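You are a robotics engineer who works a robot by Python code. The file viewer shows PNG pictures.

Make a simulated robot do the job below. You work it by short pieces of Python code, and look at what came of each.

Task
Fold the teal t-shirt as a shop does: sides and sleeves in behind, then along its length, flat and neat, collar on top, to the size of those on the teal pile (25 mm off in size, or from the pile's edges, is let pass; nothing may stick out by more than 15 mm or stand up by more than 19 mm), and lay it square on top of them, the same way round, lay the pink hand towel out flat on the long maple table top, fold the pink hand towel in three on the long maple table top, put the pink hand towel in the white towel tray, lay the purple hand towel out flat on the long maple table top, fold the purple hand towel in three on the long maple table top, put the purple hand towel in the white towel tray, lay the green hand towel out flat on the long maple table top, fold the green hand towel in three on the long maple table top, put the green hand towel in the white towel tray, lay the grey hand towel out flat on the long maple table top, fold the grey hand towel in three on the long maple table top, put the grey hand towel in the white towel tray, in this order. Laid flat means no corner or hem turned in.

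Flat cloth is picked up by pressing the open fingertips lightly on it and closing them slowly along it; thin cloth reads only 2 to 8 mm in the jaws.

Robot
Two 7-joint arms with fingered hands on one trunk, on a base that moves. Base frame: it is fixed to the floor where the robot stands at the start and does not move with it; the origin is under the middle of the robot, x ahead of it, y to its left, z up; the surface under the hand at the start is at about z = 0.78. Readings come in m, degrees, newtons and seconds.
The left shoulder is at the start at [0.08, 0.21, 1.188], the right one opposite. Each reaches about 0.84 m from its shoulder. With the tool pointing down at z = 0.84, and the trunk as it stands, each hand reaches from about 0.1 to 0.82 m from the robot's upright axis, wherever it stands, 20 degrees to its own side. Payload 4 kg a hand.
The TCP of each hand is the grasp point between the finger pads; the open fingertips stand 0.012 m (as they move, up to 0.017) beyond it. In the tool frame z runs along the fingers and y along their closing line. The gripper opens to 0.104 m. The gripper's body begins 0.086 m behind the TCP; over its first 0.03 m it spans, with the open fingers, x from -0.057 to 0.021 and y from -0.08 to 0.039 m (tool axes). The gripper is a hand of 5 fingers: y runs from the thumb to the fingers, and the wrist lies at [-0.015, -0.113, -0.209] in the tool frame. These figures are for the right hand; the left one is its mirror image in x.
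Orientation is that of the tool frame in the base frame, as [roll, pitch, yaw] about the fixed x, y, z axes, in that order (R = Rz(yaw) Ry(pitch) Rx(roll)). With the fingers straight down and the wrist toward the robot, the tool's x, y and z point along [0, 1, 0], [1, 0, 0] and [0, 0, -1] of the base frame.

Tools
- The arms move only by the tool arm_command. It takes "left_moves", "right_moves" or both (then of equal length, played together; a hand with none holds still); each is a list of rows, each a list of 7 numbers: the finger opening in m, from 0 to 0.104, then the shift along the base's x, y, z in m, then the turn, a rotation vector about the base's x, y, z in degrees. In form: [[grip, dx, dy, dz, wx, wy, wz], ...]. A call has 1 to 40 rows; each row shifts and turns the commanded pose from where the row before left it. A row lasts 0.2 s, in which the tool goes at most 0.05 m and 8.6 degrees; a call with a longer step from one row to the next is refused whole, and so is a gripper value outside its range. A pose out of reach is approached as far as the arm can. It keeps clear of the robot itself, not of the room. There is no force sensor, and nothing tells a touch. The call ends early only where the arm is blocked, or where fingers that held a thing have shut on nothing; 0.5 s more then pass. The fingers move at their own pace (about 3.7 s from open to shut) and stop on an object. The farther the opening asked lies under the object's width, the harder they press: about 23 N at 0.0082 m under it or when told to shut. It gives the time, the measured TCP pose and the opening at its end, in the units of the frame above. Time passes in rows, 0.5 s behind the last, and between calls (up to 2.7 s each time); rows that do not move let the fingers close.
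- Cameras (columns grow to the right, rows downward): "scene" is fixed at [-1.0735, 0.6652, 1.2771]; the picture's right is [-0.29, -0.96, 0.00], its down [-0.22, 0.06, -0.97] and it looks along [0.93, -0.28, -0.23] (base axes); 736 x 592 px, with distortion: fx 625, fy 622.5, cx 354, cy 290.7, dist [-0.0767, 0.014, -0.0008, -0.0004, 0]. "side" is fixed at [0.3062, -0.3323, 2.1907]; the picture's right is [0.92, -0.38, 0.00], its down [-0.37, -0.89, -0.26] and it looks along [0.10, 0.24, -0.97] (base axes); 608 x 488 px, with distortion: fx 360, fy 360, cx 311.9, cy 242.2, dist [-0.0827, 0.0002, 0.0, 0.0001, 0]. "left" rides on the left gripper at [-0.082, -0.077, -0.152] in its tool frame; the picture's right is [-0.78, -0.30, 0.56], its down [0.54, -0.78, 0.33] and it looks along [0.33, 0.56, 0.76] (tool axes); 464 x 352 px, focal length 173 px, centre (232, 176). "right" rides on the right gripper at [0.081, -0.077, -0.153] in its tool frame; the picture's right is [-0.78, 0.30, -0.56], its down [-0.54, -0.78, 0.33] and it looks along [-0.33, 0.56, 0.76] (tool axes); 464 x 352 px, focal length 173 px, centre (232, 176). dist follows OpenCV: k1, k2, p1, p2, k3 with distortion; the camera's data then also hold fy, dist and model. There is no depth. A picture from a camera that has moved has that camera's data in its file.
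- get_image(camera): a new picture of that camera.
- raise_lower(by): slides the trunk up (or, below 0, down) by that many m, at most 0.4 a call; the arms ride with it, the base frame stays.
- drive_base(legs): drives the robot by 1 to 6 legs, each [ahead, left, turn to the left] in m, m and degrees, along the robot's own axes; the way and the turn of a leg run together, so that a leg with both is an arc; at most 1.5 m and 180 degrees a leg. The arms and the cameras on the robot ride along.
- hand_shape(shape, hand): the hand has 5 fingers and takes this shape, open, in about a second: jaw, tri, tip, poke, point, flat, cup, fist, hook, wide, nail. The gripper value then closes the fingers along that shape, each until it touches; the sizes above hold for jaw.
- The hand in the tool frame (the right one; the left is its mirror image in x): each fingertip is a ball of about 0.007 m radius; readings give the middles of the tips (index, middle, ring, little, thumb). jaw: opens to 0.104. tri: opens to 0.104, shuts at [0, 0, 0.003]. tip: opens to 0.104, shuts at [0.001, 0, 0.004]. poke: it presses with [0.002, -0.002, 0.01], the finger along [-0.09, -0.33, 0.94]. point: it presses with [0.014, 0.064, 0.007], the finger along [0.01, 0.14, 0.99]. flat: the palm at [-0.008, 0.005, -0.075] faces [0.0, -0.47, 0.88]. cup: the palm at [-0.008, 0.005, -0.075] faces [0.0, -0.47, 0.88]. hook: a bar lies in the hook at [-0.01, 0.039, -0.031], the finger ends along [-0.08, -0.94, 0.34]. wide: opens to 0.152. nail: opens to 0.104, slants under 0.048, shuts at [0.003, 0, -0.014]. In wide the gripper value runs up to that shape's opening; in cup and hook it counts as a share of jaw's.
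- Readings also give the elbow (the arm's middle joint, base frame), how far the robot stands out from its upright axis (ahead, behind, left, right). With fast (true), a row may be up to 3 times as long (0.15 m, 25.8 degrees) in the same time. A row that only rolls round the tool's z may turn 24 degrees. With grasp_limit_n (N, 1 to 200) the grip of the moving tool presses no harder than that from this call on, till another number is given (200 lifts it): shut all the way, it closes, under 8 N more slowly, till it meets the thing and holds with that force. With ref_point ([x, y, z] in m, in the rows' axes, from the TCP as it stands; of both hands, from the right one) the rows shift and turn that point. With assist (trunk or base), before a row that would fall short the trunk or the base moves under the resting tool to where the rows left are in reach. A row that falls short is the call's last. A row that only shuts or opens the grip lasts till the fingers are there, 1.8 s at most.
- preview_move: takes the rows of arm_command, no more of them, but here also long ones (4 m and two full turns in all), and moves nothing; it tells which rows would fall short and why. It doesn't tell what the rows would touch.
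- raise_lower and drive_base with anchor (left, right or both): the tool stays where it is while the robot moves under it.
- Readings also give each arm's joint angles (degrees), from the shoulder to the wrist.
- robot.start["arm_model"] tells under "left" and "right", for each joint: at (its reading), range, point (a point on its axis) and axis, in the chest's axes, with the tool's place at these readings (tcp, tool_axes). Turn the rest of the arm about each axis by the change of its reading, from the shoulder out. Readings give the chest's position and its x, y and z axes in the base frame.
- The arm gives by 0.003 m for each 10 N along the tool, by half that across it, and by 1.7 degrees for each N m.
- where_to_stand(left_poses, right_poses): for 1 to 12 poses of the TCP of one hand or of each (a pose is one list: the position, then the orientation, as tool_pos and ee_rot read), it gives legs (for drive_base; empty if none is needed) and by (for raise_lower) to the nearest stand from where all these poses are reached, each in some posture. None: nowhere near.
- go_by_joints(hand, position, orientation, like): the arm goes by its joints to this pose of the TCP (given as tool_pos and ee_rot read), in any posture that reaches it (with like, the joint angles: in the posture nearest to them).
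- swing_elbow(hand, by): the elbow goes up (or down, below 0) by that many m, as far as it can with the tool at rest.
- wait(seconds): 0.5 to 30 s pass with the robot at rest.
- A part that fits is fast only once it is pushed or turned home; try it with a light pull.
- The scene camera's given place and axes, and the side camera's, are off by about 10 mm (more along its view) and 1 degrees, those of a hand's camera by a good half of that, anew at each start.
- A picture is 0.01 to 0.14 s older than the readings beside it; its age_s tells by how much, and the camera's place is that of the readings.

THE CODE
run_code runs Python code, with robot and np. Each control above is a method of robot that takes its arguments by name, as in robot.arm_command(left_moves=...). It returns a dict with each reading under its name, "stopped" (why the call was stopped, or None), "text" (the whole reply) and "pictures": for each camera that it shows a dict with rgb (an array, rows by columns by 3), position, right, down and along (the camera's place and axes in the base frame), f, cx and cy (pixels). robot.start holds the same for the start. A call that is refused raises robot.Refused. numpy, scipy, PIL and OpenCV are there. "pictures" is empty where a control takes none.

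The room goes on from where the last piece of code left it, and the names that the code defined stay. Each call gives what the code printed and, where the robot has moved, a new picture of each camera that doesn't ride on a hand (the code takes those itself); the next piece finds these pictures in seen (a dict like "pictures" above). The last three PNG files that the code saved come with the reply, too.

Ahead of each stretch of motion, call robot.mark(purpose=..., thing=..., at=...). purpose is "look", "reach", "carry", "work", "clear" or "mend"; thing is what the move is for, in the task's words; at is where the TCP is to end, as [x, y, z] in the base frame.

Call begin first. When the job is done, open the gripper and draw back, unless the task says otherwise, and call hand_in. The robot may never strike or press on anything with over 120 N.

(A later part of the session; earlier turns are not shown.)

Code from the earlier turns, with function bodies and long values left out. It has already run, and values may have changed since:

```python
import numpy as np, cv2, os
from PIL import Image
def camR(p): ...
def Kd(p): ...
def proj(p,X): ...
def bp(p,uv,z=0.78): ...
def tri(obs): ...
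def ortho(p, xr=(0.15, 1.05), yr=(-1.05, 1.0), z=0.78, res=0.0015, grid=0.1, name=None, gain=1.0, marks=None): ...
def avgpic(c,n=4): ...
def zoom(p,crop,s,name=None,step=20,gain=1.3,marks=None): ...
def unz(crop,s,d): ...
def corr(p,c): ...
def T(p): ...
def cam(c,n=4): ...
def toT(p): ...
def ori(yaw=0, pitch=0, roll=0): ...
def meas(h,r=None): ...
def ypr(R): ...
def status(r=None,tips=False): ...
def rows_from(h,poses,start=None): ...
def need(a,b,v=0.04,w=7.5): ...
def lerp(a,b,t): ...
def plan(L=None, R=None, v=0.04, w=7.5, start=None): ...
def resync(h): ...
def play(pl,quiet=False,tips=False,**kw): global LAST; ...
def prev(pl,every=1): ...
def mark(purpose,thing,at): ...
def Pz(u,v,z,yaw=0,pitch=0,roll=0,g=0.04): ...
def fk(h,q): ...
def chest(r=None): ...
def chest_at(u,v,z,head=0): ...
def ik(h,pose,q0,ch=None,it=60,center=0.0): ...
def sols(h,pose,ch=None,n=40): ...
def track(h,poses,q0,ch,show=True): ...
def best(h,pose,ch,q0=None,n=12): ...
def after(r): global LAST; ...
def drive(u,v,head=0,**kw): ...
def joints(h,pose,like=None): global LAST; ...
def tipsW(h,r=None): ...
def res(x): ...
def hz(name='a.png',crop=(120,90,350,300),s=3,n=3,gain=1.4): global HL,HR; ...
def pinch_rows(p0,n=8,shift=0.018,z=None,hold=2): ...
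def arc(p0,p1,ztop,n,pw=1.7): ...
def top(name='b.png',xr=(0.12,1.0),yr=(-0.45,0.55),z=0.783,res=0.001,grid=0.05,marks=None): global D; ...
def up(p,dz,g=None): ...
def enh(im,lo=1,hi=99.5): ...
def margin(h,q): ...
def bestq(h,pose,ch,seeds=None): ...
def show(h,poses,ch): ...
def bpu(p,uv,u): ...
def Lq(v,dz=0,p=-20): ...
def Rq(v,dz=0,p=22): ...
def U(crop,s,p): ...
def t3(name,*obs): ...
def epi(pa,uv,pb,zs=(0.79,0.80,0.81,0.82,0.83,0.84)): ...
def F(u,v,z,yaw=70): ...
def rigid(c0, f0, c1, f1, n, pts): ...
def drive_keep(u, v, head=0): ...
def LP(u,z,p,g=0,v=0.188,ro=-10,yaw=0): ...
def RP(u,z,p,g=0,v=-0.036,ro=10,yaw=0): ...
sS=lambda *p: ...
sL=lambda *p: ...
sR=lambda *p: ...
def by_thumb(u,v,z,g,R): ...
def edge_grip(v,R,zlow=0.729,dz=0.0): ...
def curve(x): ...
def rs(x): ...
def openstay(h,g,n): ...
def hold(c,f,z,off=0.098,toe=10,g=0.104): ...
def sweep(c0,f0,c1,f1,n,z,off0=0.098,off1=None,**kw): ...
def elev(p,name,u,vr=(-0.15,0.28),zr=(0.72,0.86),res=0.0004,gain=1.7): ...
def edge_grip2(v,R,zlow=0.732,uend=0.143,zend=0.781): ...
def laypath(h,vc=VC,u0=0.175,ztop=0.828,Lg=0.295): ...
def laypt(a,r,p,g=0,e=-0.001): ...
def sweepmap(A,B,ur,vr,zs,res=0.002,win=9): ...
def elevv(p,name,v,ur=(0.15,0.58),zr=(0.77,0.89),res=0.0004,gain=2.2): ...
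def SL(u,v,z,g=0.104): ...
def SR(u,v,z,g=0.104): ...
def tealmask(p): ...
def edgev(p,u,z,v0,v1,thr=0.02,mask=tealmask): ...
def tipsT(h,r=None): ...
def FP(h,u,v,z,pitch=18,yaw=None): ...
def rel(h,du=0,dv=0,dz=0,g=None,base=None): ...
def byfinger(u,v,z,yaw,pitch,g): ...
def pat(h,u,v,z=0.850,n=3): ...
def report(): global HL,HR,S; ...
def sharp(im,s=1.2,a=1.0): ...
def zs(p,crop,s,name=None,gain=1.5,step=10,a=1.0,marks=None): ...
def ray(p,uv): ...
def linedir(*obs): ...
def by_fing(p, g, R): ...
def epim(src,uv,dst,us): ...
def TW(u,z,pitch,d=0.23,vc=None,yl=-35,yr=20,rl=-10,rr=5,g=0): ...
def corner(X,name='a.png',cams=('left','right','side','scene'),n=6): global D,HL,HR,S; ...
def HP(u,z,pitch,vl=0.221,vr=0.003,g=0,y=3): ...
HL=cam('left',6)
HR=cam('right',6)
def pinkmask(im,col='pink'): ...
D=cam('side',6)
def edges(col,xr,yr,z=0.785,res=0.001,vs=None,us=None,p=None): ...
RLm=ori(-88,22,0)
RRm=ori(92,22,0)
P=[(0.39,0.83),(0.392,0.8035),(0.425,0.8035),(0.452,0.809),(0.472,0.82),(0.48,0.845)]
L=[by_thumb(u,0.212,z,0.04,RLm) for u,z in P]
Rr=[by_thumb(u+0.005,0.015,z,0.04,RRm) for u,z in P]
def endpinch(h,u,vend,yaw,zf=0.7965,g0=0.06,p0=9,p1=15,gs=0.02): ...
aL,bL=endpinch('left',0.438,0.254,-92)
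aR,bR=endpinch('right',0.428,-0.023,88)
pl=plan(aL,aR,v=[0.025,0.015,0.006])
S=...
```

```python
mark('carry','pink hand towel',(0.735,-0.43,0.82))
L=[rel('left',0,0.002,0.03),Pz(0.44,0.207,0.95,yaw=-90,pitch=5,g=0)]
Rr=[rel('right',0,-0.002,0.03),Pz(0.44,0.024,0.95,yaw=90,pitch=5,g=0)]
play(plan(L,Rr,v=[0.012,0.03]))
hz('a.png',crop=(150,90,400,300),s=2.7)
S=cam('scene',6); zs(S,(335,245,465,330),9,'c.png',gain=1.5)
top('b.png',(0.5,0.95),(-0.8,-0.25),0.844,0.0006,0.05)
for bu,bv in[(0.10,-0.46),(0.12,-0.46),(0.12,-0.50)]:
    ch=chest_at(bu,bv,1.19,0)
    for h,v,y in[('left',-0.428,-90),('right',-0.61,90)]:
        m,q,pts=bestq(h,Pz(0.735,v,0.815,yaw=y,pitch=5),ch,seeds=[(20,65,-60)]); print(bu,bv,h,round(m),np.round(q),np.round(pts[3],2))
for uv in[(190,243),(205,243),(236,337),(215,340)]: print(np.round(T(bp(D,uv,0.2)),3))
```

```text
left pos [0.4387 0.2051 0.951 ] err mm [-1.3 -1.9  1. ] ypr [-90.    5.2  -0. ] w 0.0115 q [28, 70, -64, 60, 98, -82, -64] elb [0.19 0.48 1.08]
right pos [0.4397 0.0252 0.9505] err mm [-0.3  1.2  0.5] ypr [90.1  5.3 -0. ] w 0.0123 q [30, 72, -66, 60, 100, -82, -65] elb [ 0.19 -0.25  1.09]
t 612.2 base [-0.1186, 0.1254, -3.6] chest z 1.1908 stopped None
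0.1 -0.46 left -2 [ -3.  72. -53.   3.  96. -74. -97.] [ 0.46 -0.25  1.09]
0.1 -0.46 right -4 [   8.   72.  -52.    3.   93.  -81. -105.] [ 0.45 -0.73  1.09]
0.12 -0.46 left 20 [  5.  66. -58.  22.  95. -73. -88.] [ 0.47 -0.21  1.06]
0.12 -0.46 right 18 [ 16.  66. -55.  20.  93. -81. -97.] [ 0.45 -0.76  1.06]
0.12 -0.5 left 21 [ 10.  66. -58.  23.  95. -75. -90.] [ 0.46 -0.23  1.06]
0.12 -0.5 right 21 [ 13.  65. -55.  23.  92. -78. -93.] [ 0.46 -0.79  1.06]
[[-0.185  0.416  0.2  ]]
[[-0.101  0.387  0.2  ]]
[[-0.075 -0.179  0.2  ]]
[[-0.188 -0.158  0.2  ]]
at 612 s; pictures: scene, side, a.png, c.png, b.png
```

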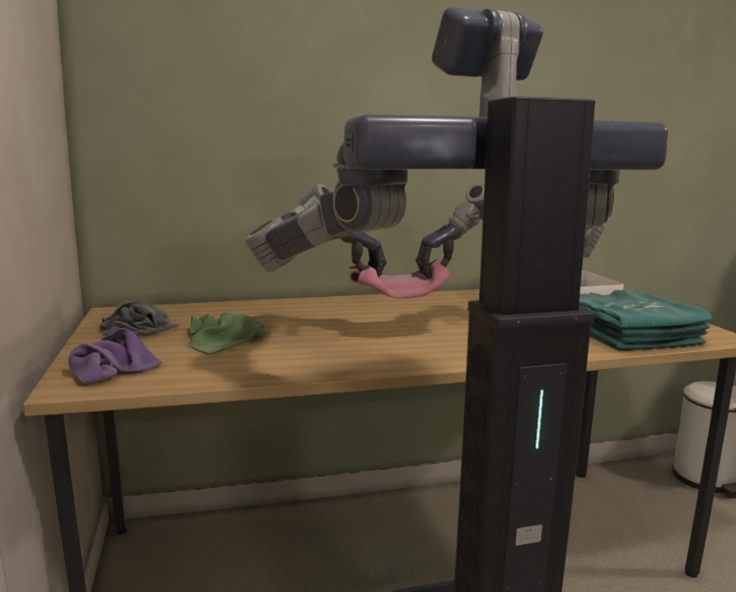

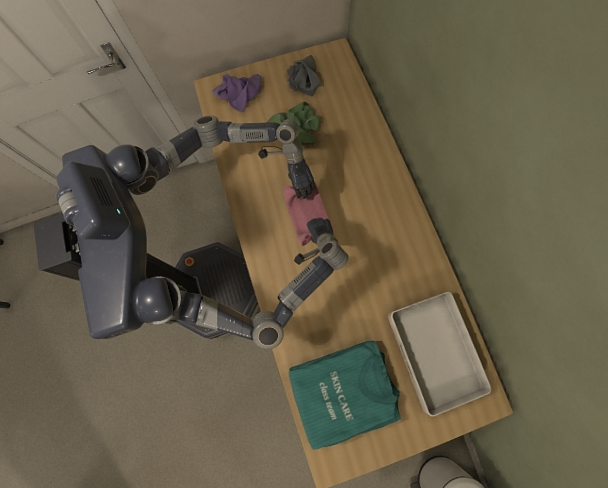

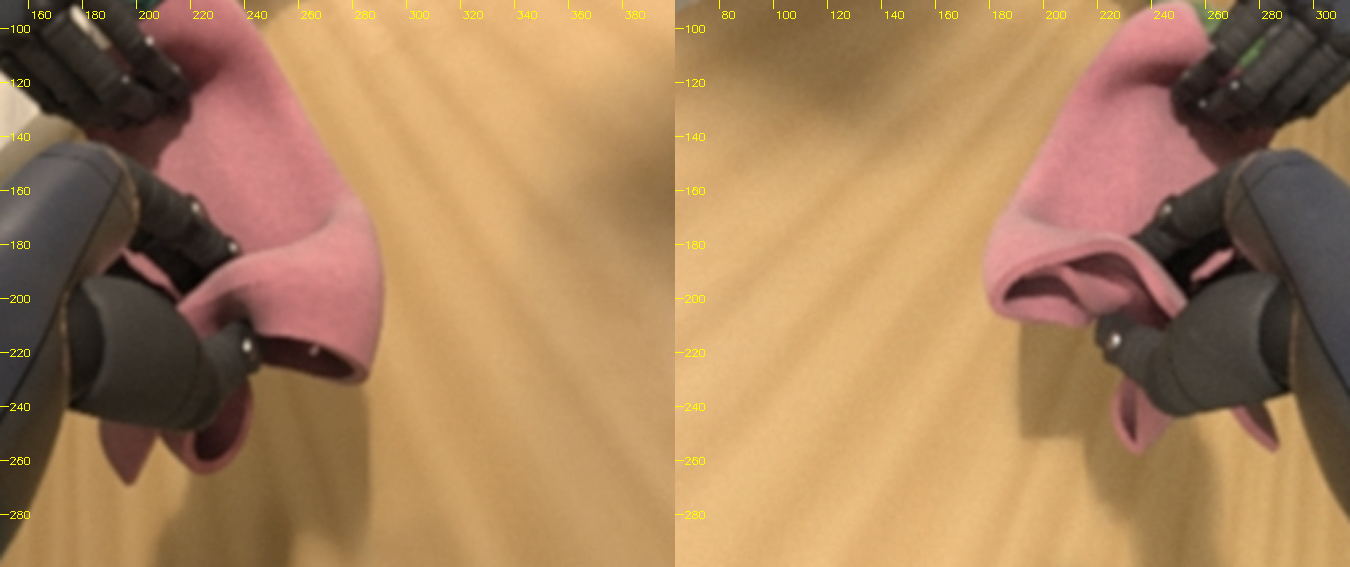

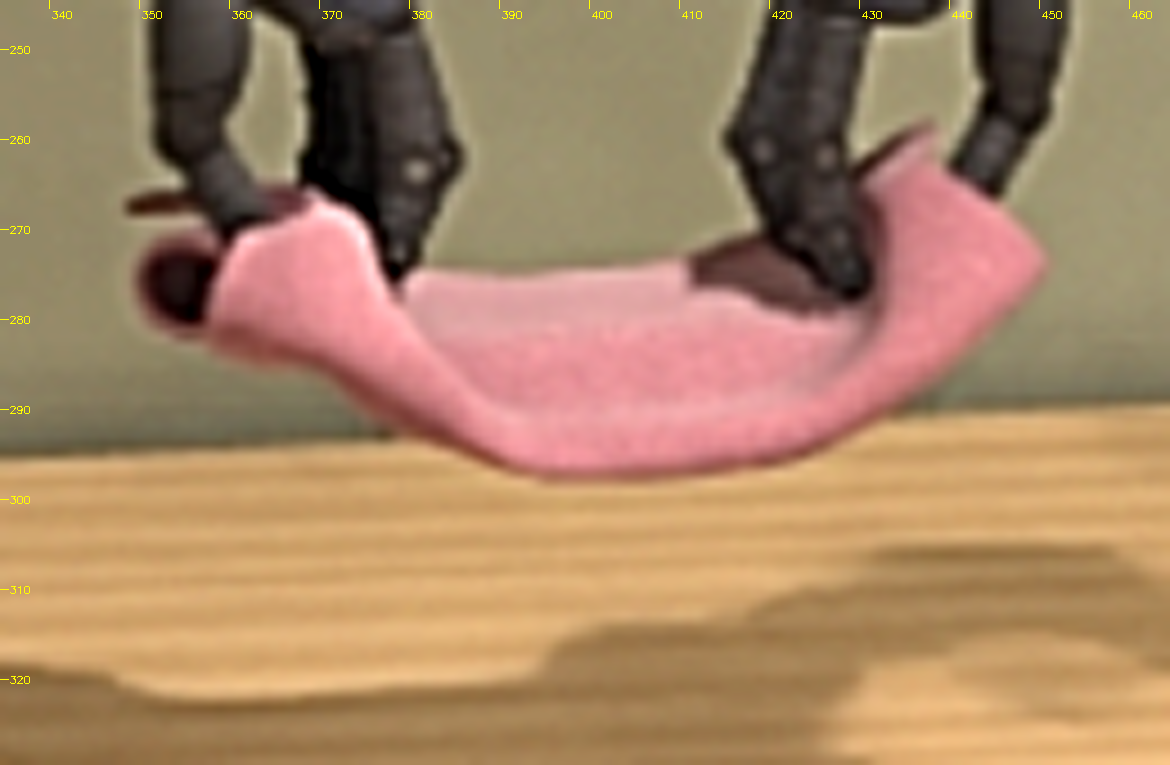

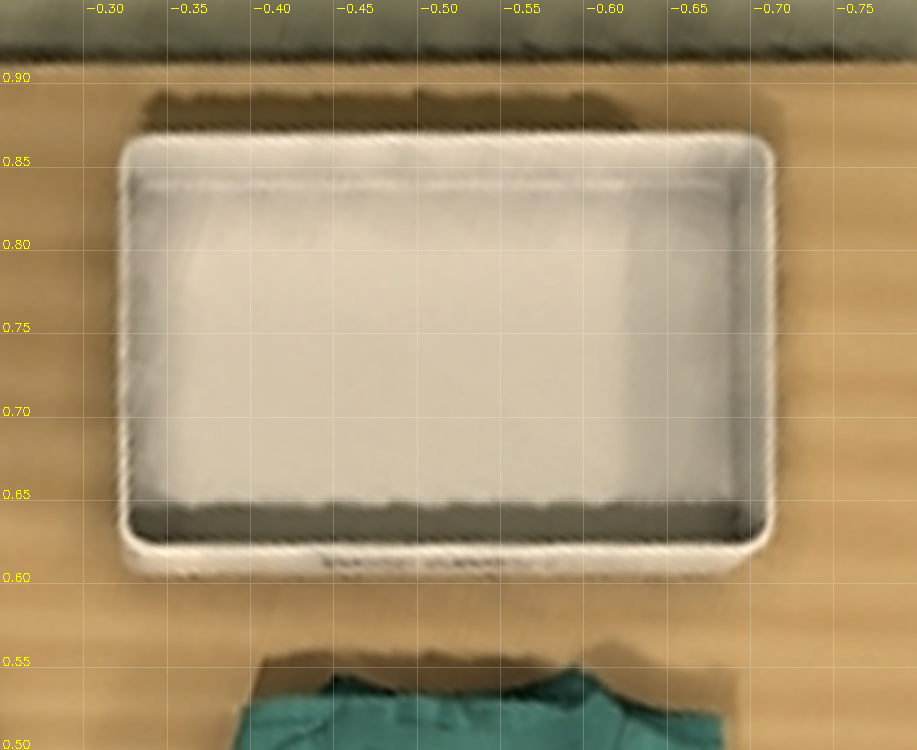

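```python
drive(0.115,-0.45)
hz('a.png',crop=(100,40,420,340),s=2.1)
top('b.png',(0.1,0.95),(-0.9,-0.15),0.844,0.001,0.05)
```

```text
left pos [ 0.6843 -0.3595  0.9501] err mm [0. 0. 0.] ypr [-90.3   5.4   0. ] w 0.0115 q [28, 70, -64, 60, 98, -82, -64] elb [ 0.44 -0.09  1.08]
right pos [ 0.6841 -0.5397  0.9506] err mm [0. 0. 0.] ypr [89.7  5.3 -0. ] w 0.0115 q [30, 71, -66, 61, 100, -82, -65] elb [ 0.43 -0.81  1.09]
t 616.1 base [0.093, -0.449, -3.8] chest z 1.1908 stopped None
base T [ 0.121 -0.442  0.   ]
at 616 s; pictures: scene, side, a.png, b.png
```

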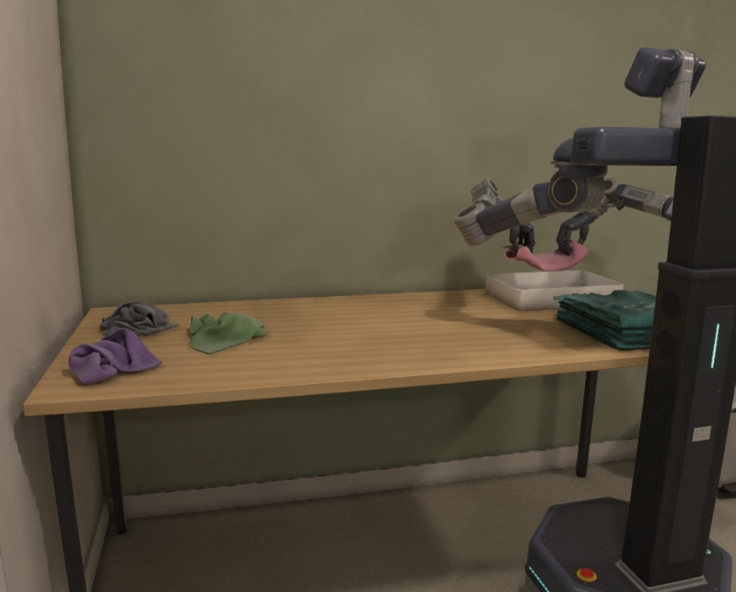

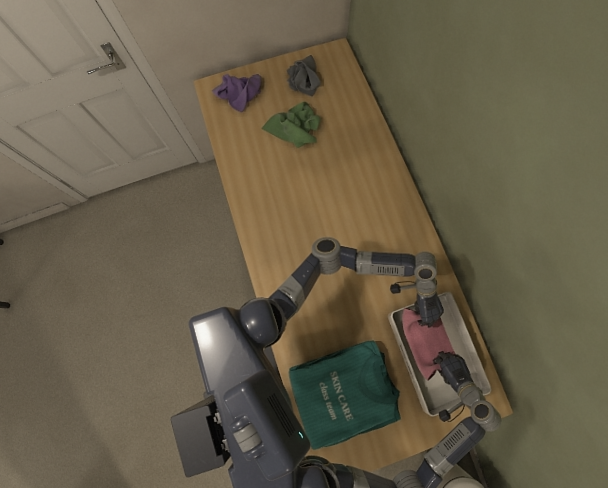

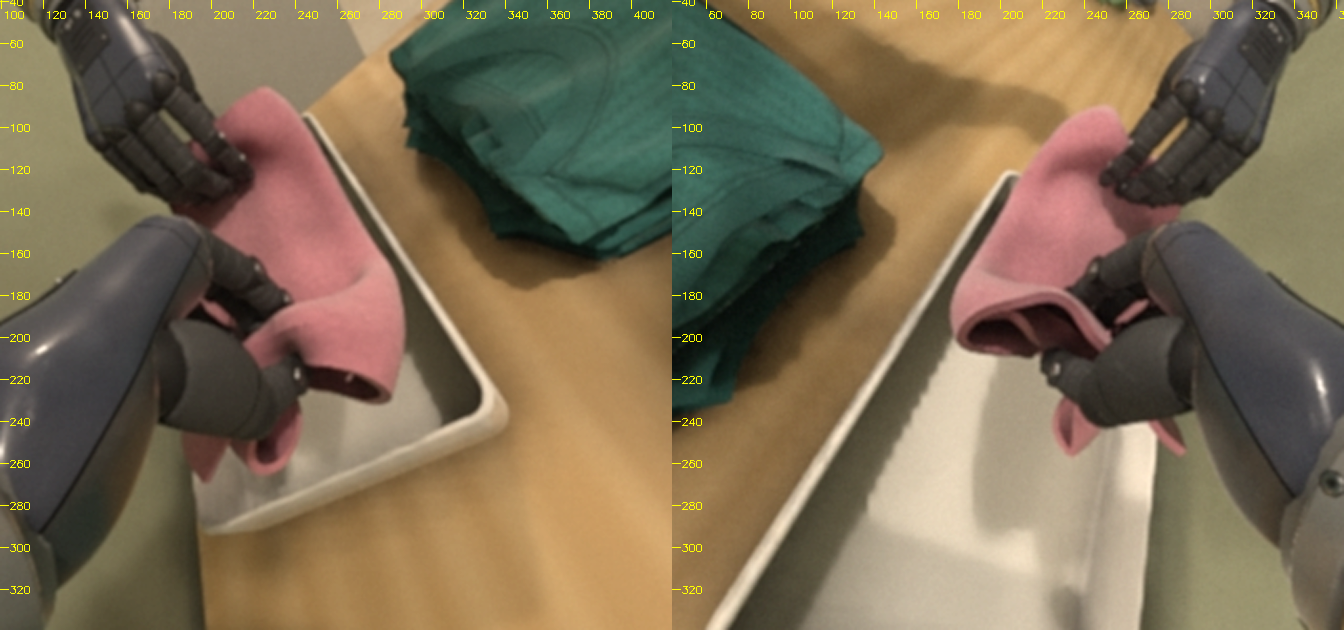

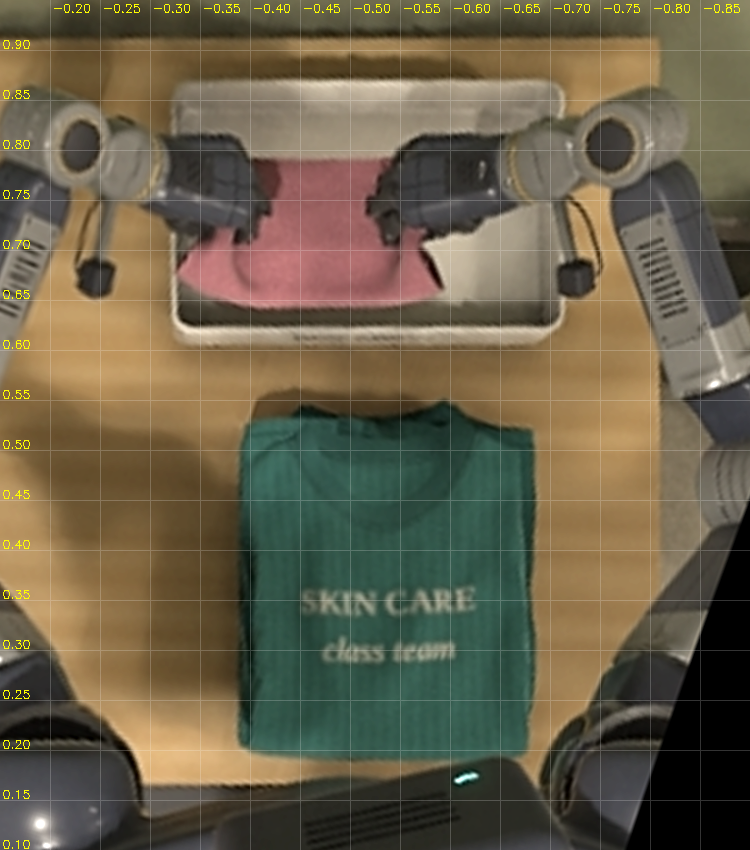

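```python
L=[Pz(0.725,-0.425,0.90,yaw=-90,pitch=5,g=0),Pz(0.728,-0.427,0.83,yaw=-90,pitch=7,g=0),Pz(0.728,-0.428,0.806,yaw=-90,pitch=9,g=0)]
Rr=[Pz(0.725,-0.607,0.90,yaw=90,pitch=5,g=0),Pz(0.728,-0.608,0.83,yaw=90,pitch=7,g=0),Pz(0.728,-0.608,0.806,yaw=90,pitch=9,g=0)]
pl=plan(L,Rr,v=[0.025,0.022,0.01])
def endopen(p0,g1=0.062,gs=0.012,n=10):
    p,R,_=p0; return [(np.array(p)-R[:,1]*max(0,g1*(i+1)/n-gs)/2+np.array([0,0,0.004*(i+1)/n]),R,g1*(i+1)/n) for i in range(n)]
pl['left']+=endopen(L[-1]); pl['right']+=endopen(Rr[-1])
if 'every row' in prev(pl)['text']:
    play(pl,tips=True)
    hz('a.png',crop=(150,90,400,310),s=2.7)
```

```text
21 rows, every 1 : every row is in reach
left fingertips at the last pose, as now bent (base frame): [[0.694, -0.465, 0.804], [0.711, -0.465, 0.804], [0.729, -0.461, 0.806], [0.744, -0.46, 0.819], [0.701, -0.443, 0.804]]
right fingertips at the last pose, as now bent (base frame): [[0.681, -0.663, 0.804], [0.699, -0.664, 0.805], [0.716, -0.669, 0.806], [0.731, -0.672, 0.819], [0.684, -0.684, 0.804]]
left pos [ 0.7283 -0.4035  0.8062] err mm [ 0.3 -0.2  0.1] ypr [-90.2   9.   -0.1] w 0.0623 q [10, 63, -59, 26, 99, -72, -90] elb [ 0.46 -0.17  1.05]
   tips [[-0.006, 0.038, 0.0038], [0.0115, 0.0381, 0.0039], [0.0286, 0.0391, 0.0003], [0.0428, 0.0407, -0.0125], [-0.0003, -0.0388, 0.0034]] low z [0.8014 0.8013 0.805  0.8178 0.7898]
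right pos [ 0.7284 -0.634   0.8054] err mm [ 0.4 -1.3 -0.7] ypr [90.1  8.9  0.1] w 0.0605 q [20, 67, -61, 16, 102, -84, -105] elb [ 0.45 -0.77  1.06]
   tips [[0.0058, 0.0381, 0.0038], [-0.0111, 0.0372, 0.0044], [-0.0273, 0.0389, 0.0016], [-0.044, 0.0393, -0.0114], [-0.0002, -0.0382, 0.0036]] low z [0.8006 0.7998 0.8028 0.8157 0.7889]
t 621.4 base [0.093, -0.4492, -3.8] chest z 1.1911 stopped None
at 621 s; pictures: scene, side, a.png
```

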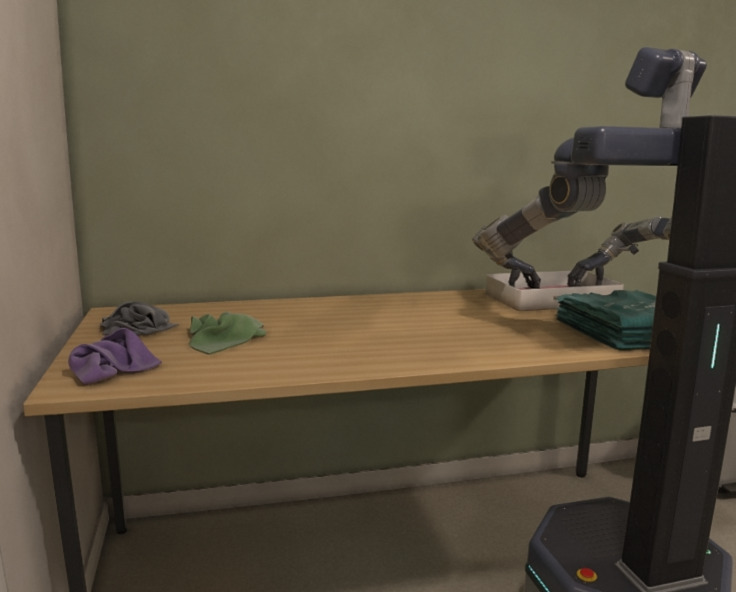

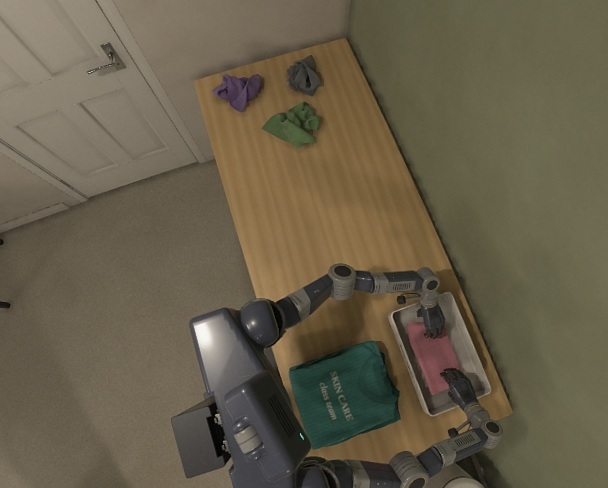

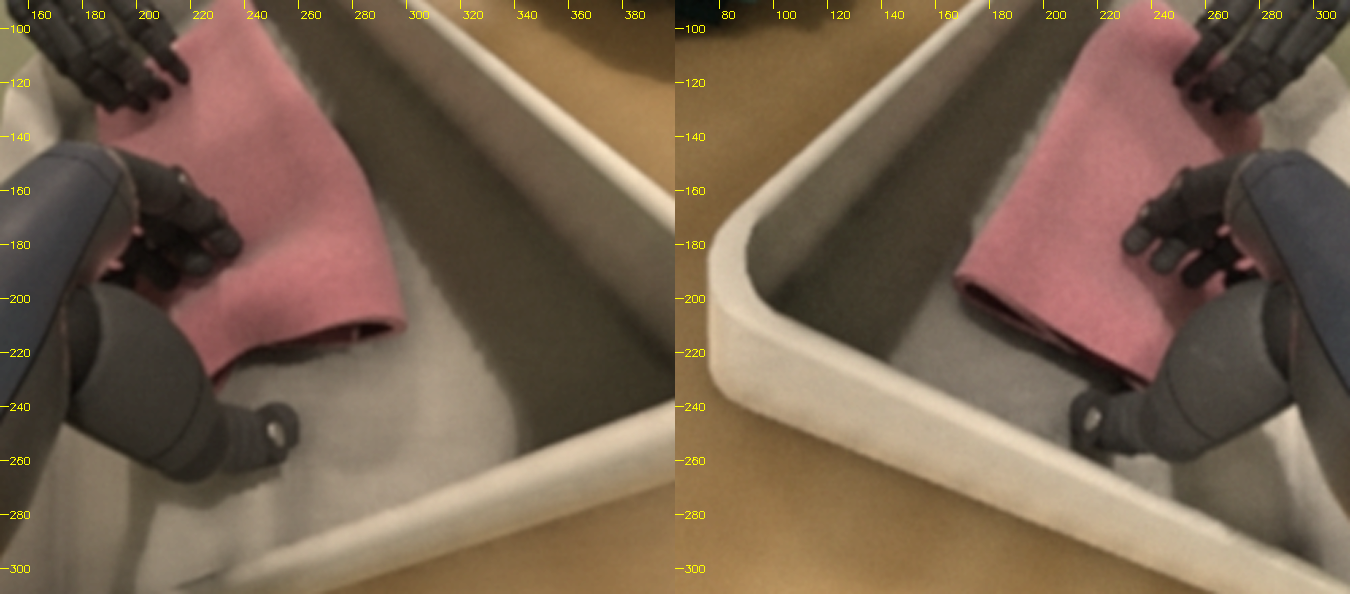

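```python
mark('clear','pink hand towel',(0.72,-0.40,0.90))
L=[rel('left',0,0,0.025),Pz(0.72,-0.40,0.885,yaw=-88,pitch=3,g=0.06)]
Rr=[rel('right',0,0,0.025),Pz(0.72,-0.635,0.885,yaw=88,pitch=3,g=0.06)]
play(plan(L,Rr,v=[0.013,0.025]))
hz('a.png',crop=(190,80,380,300),s=3.5)
top('b.png',(0.58,0.90),(-0.75,-0.28),0.80,0.0005,0.05)
```

```text
left pos [ 0.7202 -0.3997  0.8841] err mm [ 0.2  0.3 -0.9] ypr [-88.1   2.6   0. ] w 0.0602 q [16, 68, -65, 45, 94, -75, -69] elb [ 0.46 -0.14  1.07]
right pos [ 0.7202 -0.6359  0.8852] err mm [ 0.2 -0.9  0.2] ypr [88.   3.  -0.1] w 0.0598 q [30, 70, -66, 41, 99, -84, -84] elb [ 0.43 -0.81  1.08]
t 623.0 base [0.093, -0.4492, -3.8] chest z 1.1907 stopped None
at 623 s; pictures: scene, side, a.png, b.png
```

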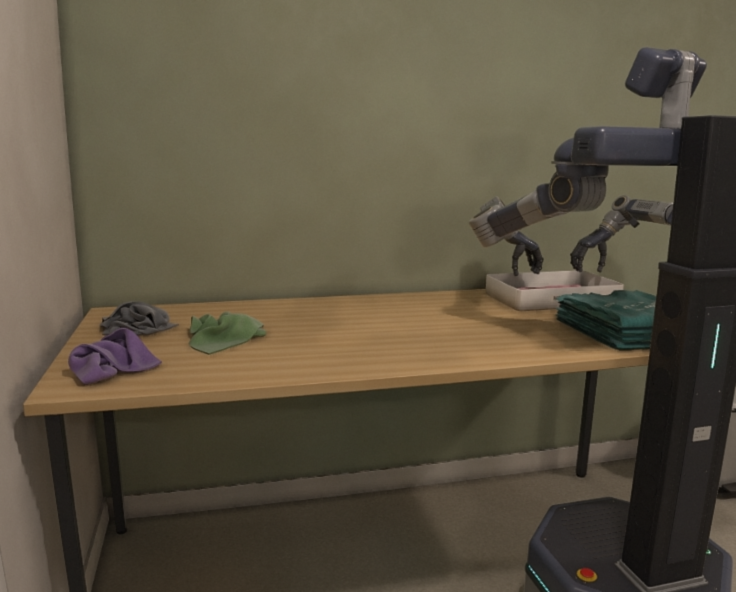

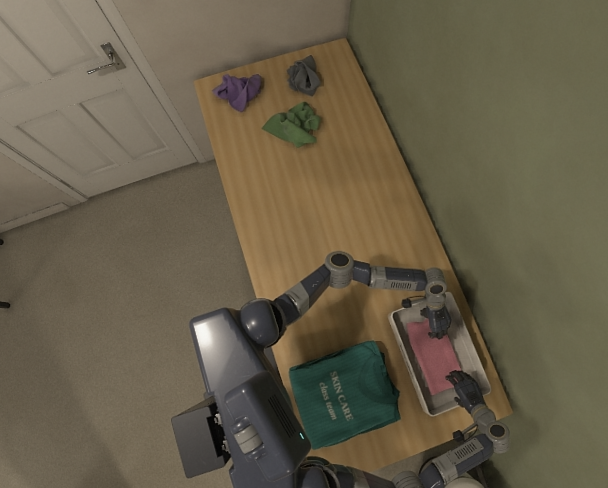

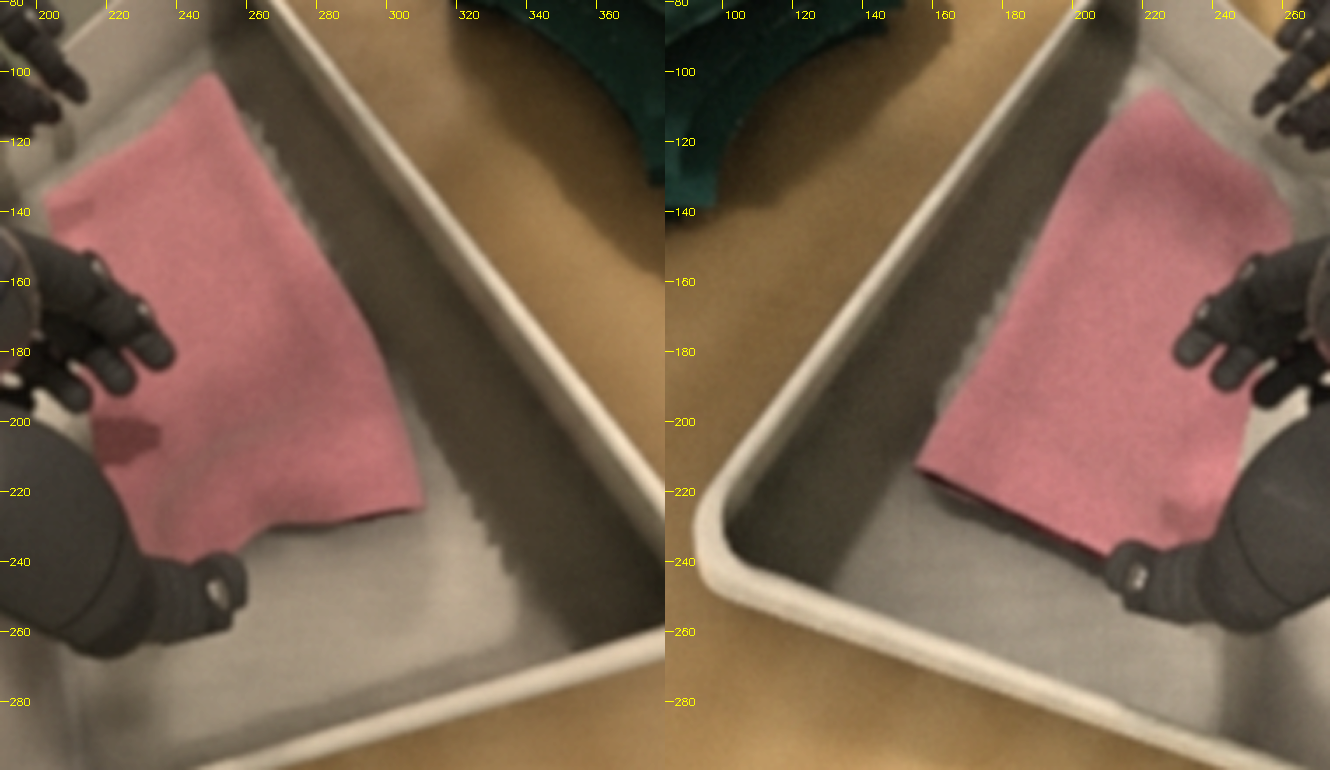

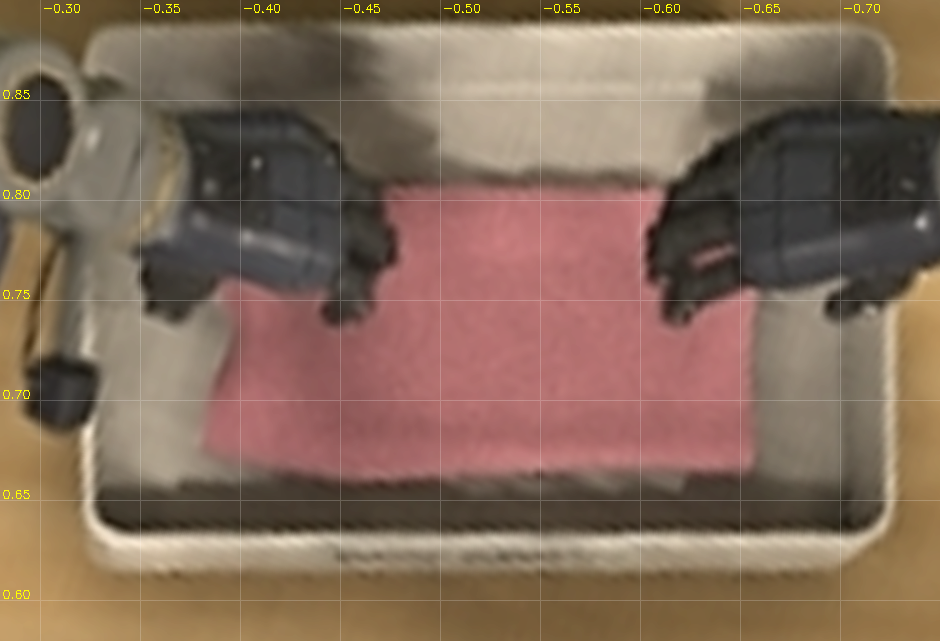

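```python
HL=cam('left',10);HR=cam('right',10);D=cam('side',10)
Image.fromarray(np.hstack([zs(HL,(225,185,325,255),7,gain=1.8),cv2.resize(zs(HR,(195,95,275,151),8,gain=1.8),(700,490))])).save('a.png')
ims=[]
for z in(0.80,0.812,0.824):
    ims.append(np.vstack([ortho(toT(p),(0.63,0.83),(-0.50,-0.34),z=z,res=0.0005,grid=0.02,gain=1.6) for p in(HL,D,HR)]))
Image.fromarray(np.hstack(ims)).save('b.png')
```

```text
at 623 s; pictures: a.png, b.png
```

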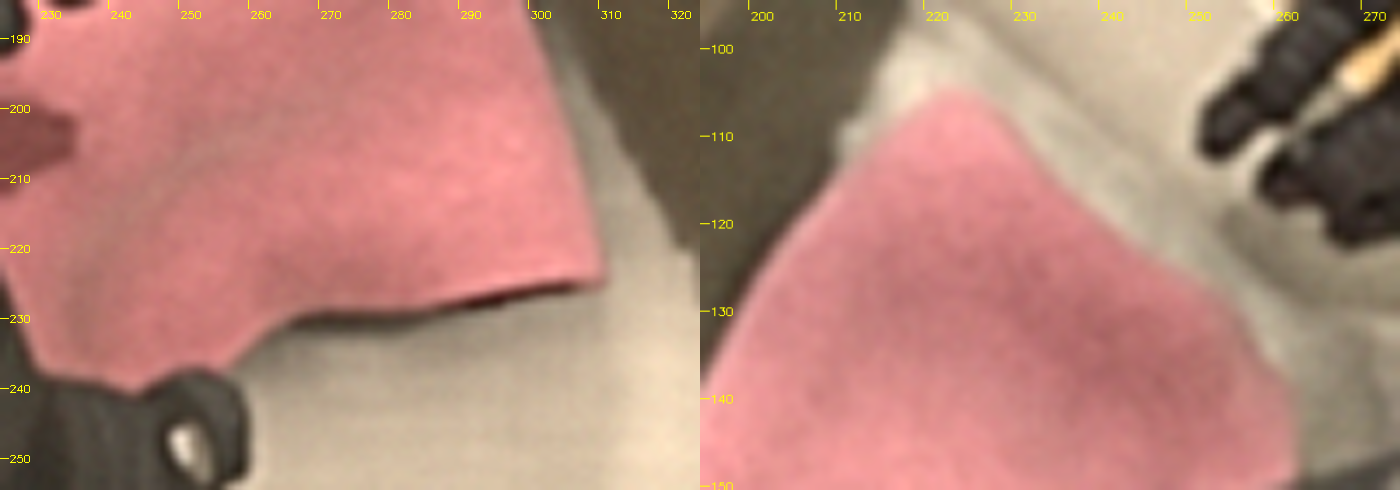

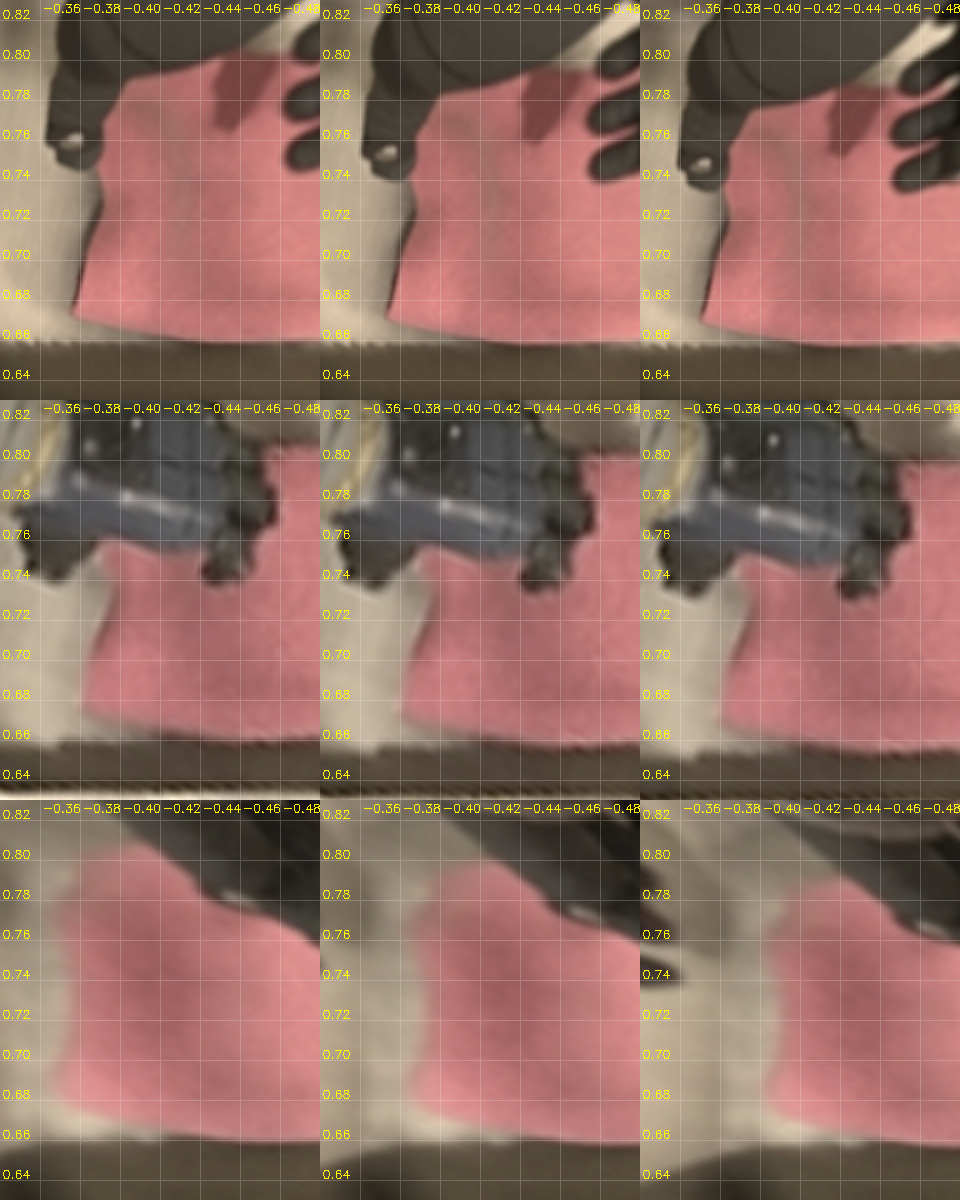

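```python
mark('mend','pink hand towel',(0.728,-0.635,0.807))
Rm=ori(88,-10,0)
Rr=[by_fing((0.728,-0.588,0.83),0.02,Rm),by_fing((0.728,-0.588,0.81),0.02,Rm),by_fing((0.728,-0.588,0.802),0.02,Rm)]
play(plan(R=Rr,v=[0.015,0.012,0.004]),tips=True)
```

```text
left pos [ 0.7197 -0.4001  0.8846] err mm [-0.3 -0.1 -0.4] ypr [-88.1   2.7   0. ] w 0.0602 q [16, 68, -65, 45, 94, -75, -69] elb [ 0.46 -0.14  1.07]
   tips [[-0.0061, 0.0373, 0.0047], [0.011, 0.0371, 0.0044], [0.0285, 0.0378, 0.0005], [0.0426, 0.0405, -0.0119], [0.0, -0.038, 0.0027]] low z [0.8747 0.875  0.8789 0.8914 0.8731]
right pos [ 0.7273 -0.605   0.8098] err mm [-0.1 -0.9  0.9] ypr [88.1 -9.9 -0.1] w 0.0185 q [20, 68, -73, 35, 91, -75, -80] elb [ 0.45 -0.77  1.07]
   tips [[0.0061, 0.0165, 0.0036], [-0.0101, 0.0178, 0.004], [-0.0278, 0.0183, 0.0009], [-0.0435, 0.0195, -0.0125], [0.0003, -0.0166, 0.0028]] low z [0.7964 0.7958 0.7988 0.8118 0.8029]
t 625.1 base [0.093, -0.4492, -3.8] chest z 1.1909 stopped None
at 625 s; pictures: scene, side
```

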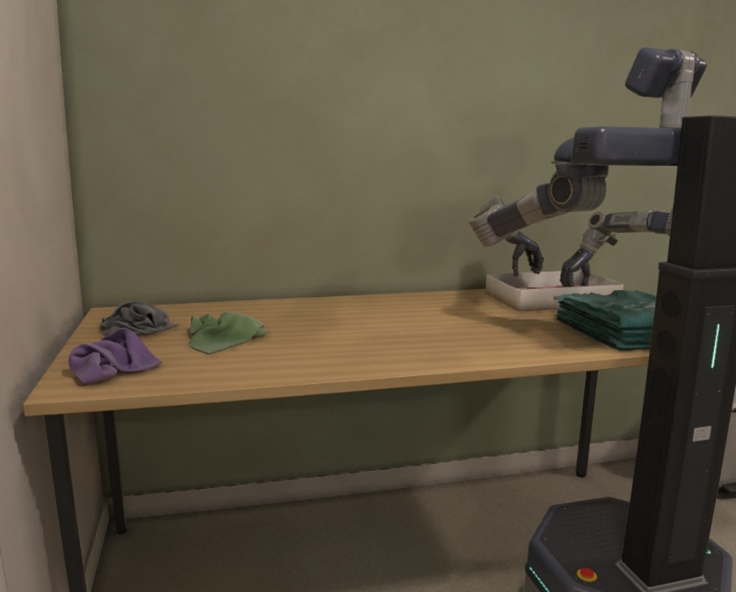

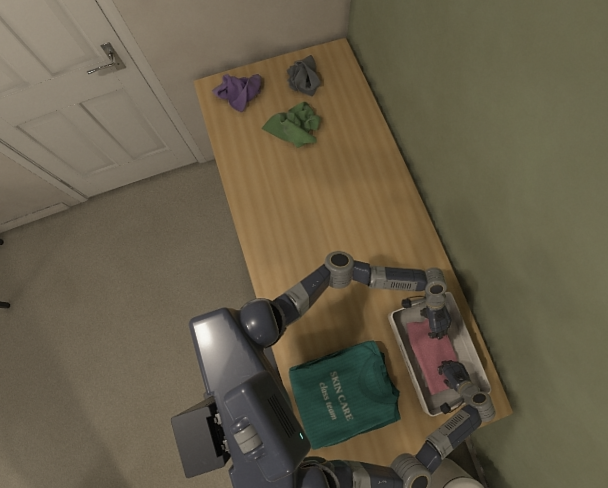

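```python
play(plan(R=[rel('right',0,-0.03,-0.0003)],v=0.008))
HL=cam('left',6)
zs(HL,(205,145,325,255),7,'a.png',gain=1.8)
top('b.png',(0.58,0.90),(-0.75,-0.28),0.80,0.0005,0.05)
```

```text
left pos [ 0.7198 -0.4001  0.8846] err mm [-0.2 -0.1 -0.4] ypr [-88.1   2.7   0. ] w 0.0602 q [16, 68, -65, 45, 94, -75, -69] elb [ 0.46 -0.14  1.07]
right pos [ 0.7268 -0.6344  0.8097] err mm [-0.6 -0.3  1.1] ypr [88.1 -9.8 -0.1] w 0.0203 q [23, 68, -72, 34, 91, -77, -84] elb [ 0.45 -0.78  1.07]
t 626.4 base [0.093, -0.4492, -3.8] chest z 1.1909 stopped None
at 627 s; pictures: scene, side, a.png, b.png
```

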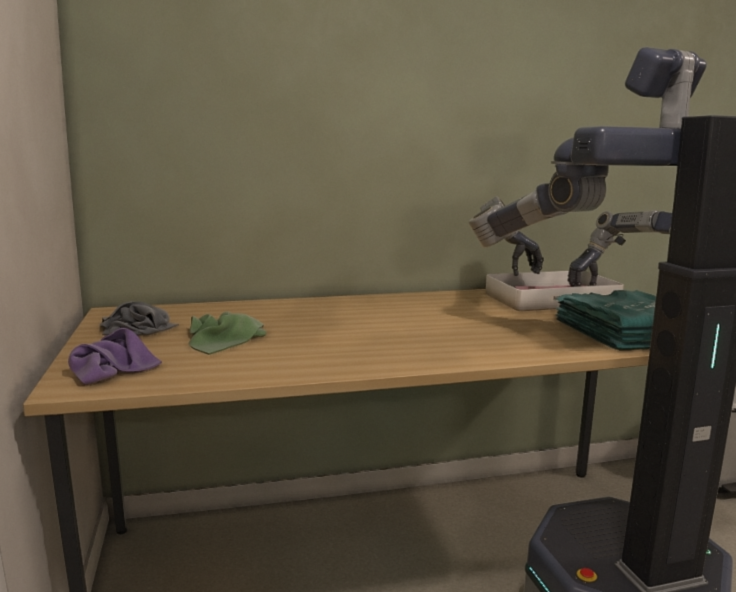

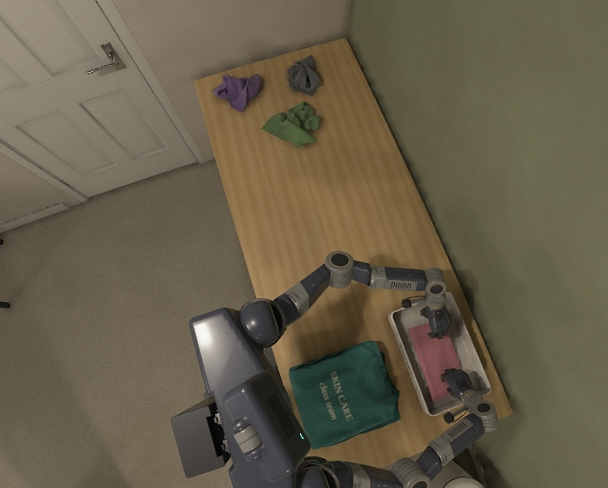

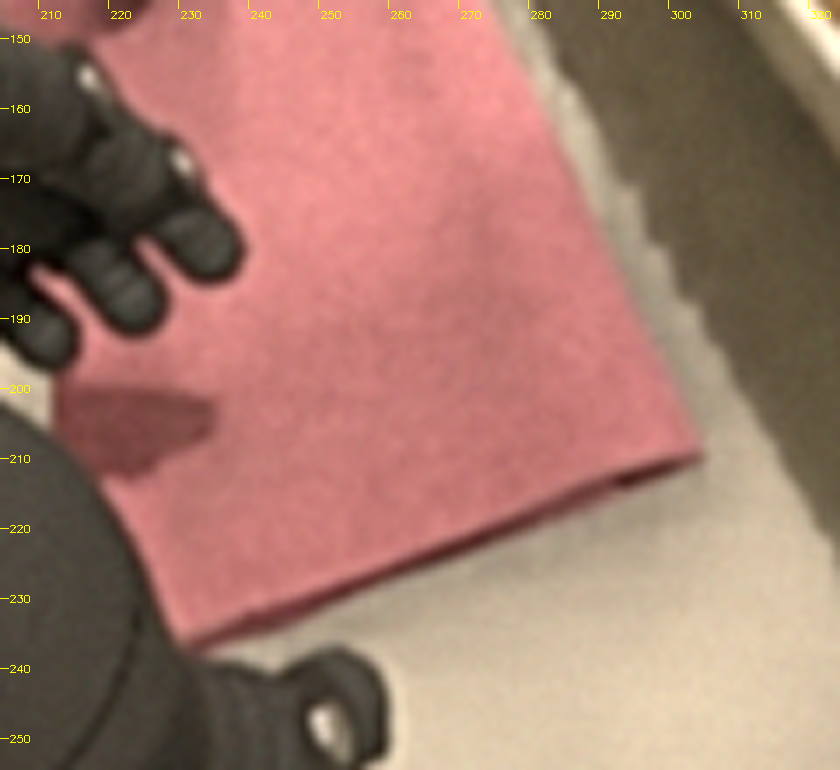

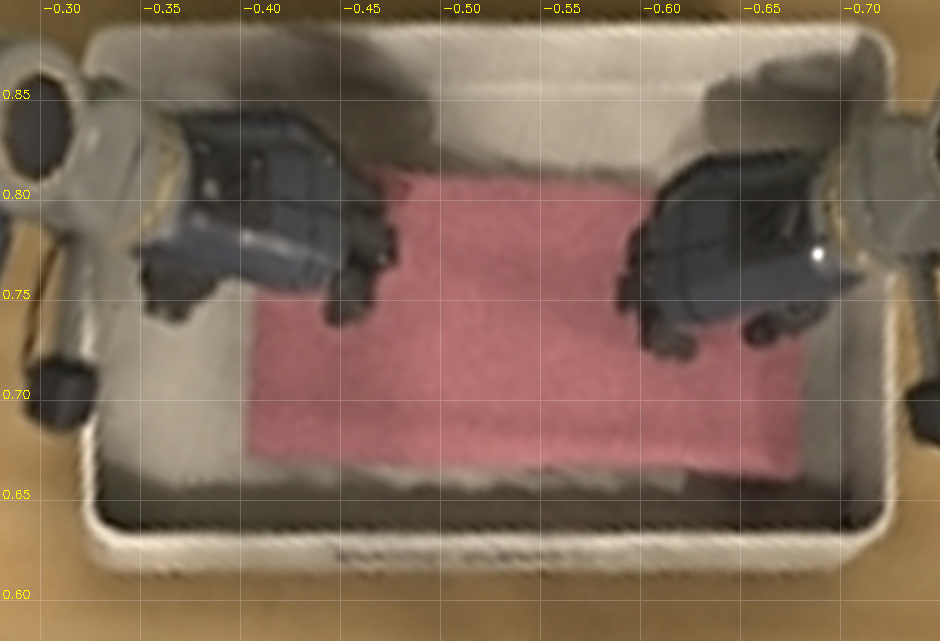

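```python
mark('clear','pink hand towel',(0.55,-0.27,0.99))
L=[None,Pz(0.70,-0.37,0.94,yaw=-70,pitch=3,g=0.05),Pz(0.52,-0.25,1.0,yaw=0,pitch=5,g=0.05)]
Rr=[rel('right',0,0,0.025),Pz(0.70,-0.63,0.94,yaw=70,pitch=3,g=0.04),Pz(0.52,-0.60,1.0,yaw=0,pitch=5,g=0.05)]
pl=plan(L,Rr,v=[0.013,0.035,0.04],w=8)
if 'every row' in prev(pl)['text']:
    play(pl)
    top('a.png',(0.58,0.90),(-0.75,-0.28),0.80,0.0006,0.05)
    D=cam('side',12); zs(D,(205,65,275,120),15,'b.png',gain=1.9)
    S=cam('scene',12); zs(S,(62,322,167,390),11,'c.png',gain=1.8)
```

```text
15 rows, every 1 : every row is in reach
left fingertips at the last pose, as now bent (base frame): [[0.54, -0.291, 0.999], [0.541, -0.274, 0.999], [0.543, -0.257, 1.003], [0.545, -0.242, 1.015], [0.466, -0.28, 0.994]]
right fingertips at the last pose, as now bent (base frame): [[0.499, -0.628, 0.997], [0.498, -0.644, 0.997], [0.498, -0.662, 1.001], [0.498, -0.677, 1.014], [0.464, -0.632, 0.995]]
left pos [ 0.5199 -0.2496  1.0008] err mm [-0.1  0.4  0.8] ypr [-0.1  4.9 -0. ] w 0.05 q [64, 63, -75, 136, 42, -97, 54] elb [0.3  0.01 1.05]
right pos [ 0.5198 -0.6009  1.0003] err mm [-0.2 -0.9  0.3] ypr [ 0.   5.2 -0. ] w 0.0493 q [52, 66, -77, 135, 39, -101, 64] elb [ 0.35 -0.88  1.07]
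t 630.3 base [0.093, -0.4492, -3.8] chest z 1.1913 stopped None
at 630 s; pictures: scene, side, a.png, b.png, c.png
```

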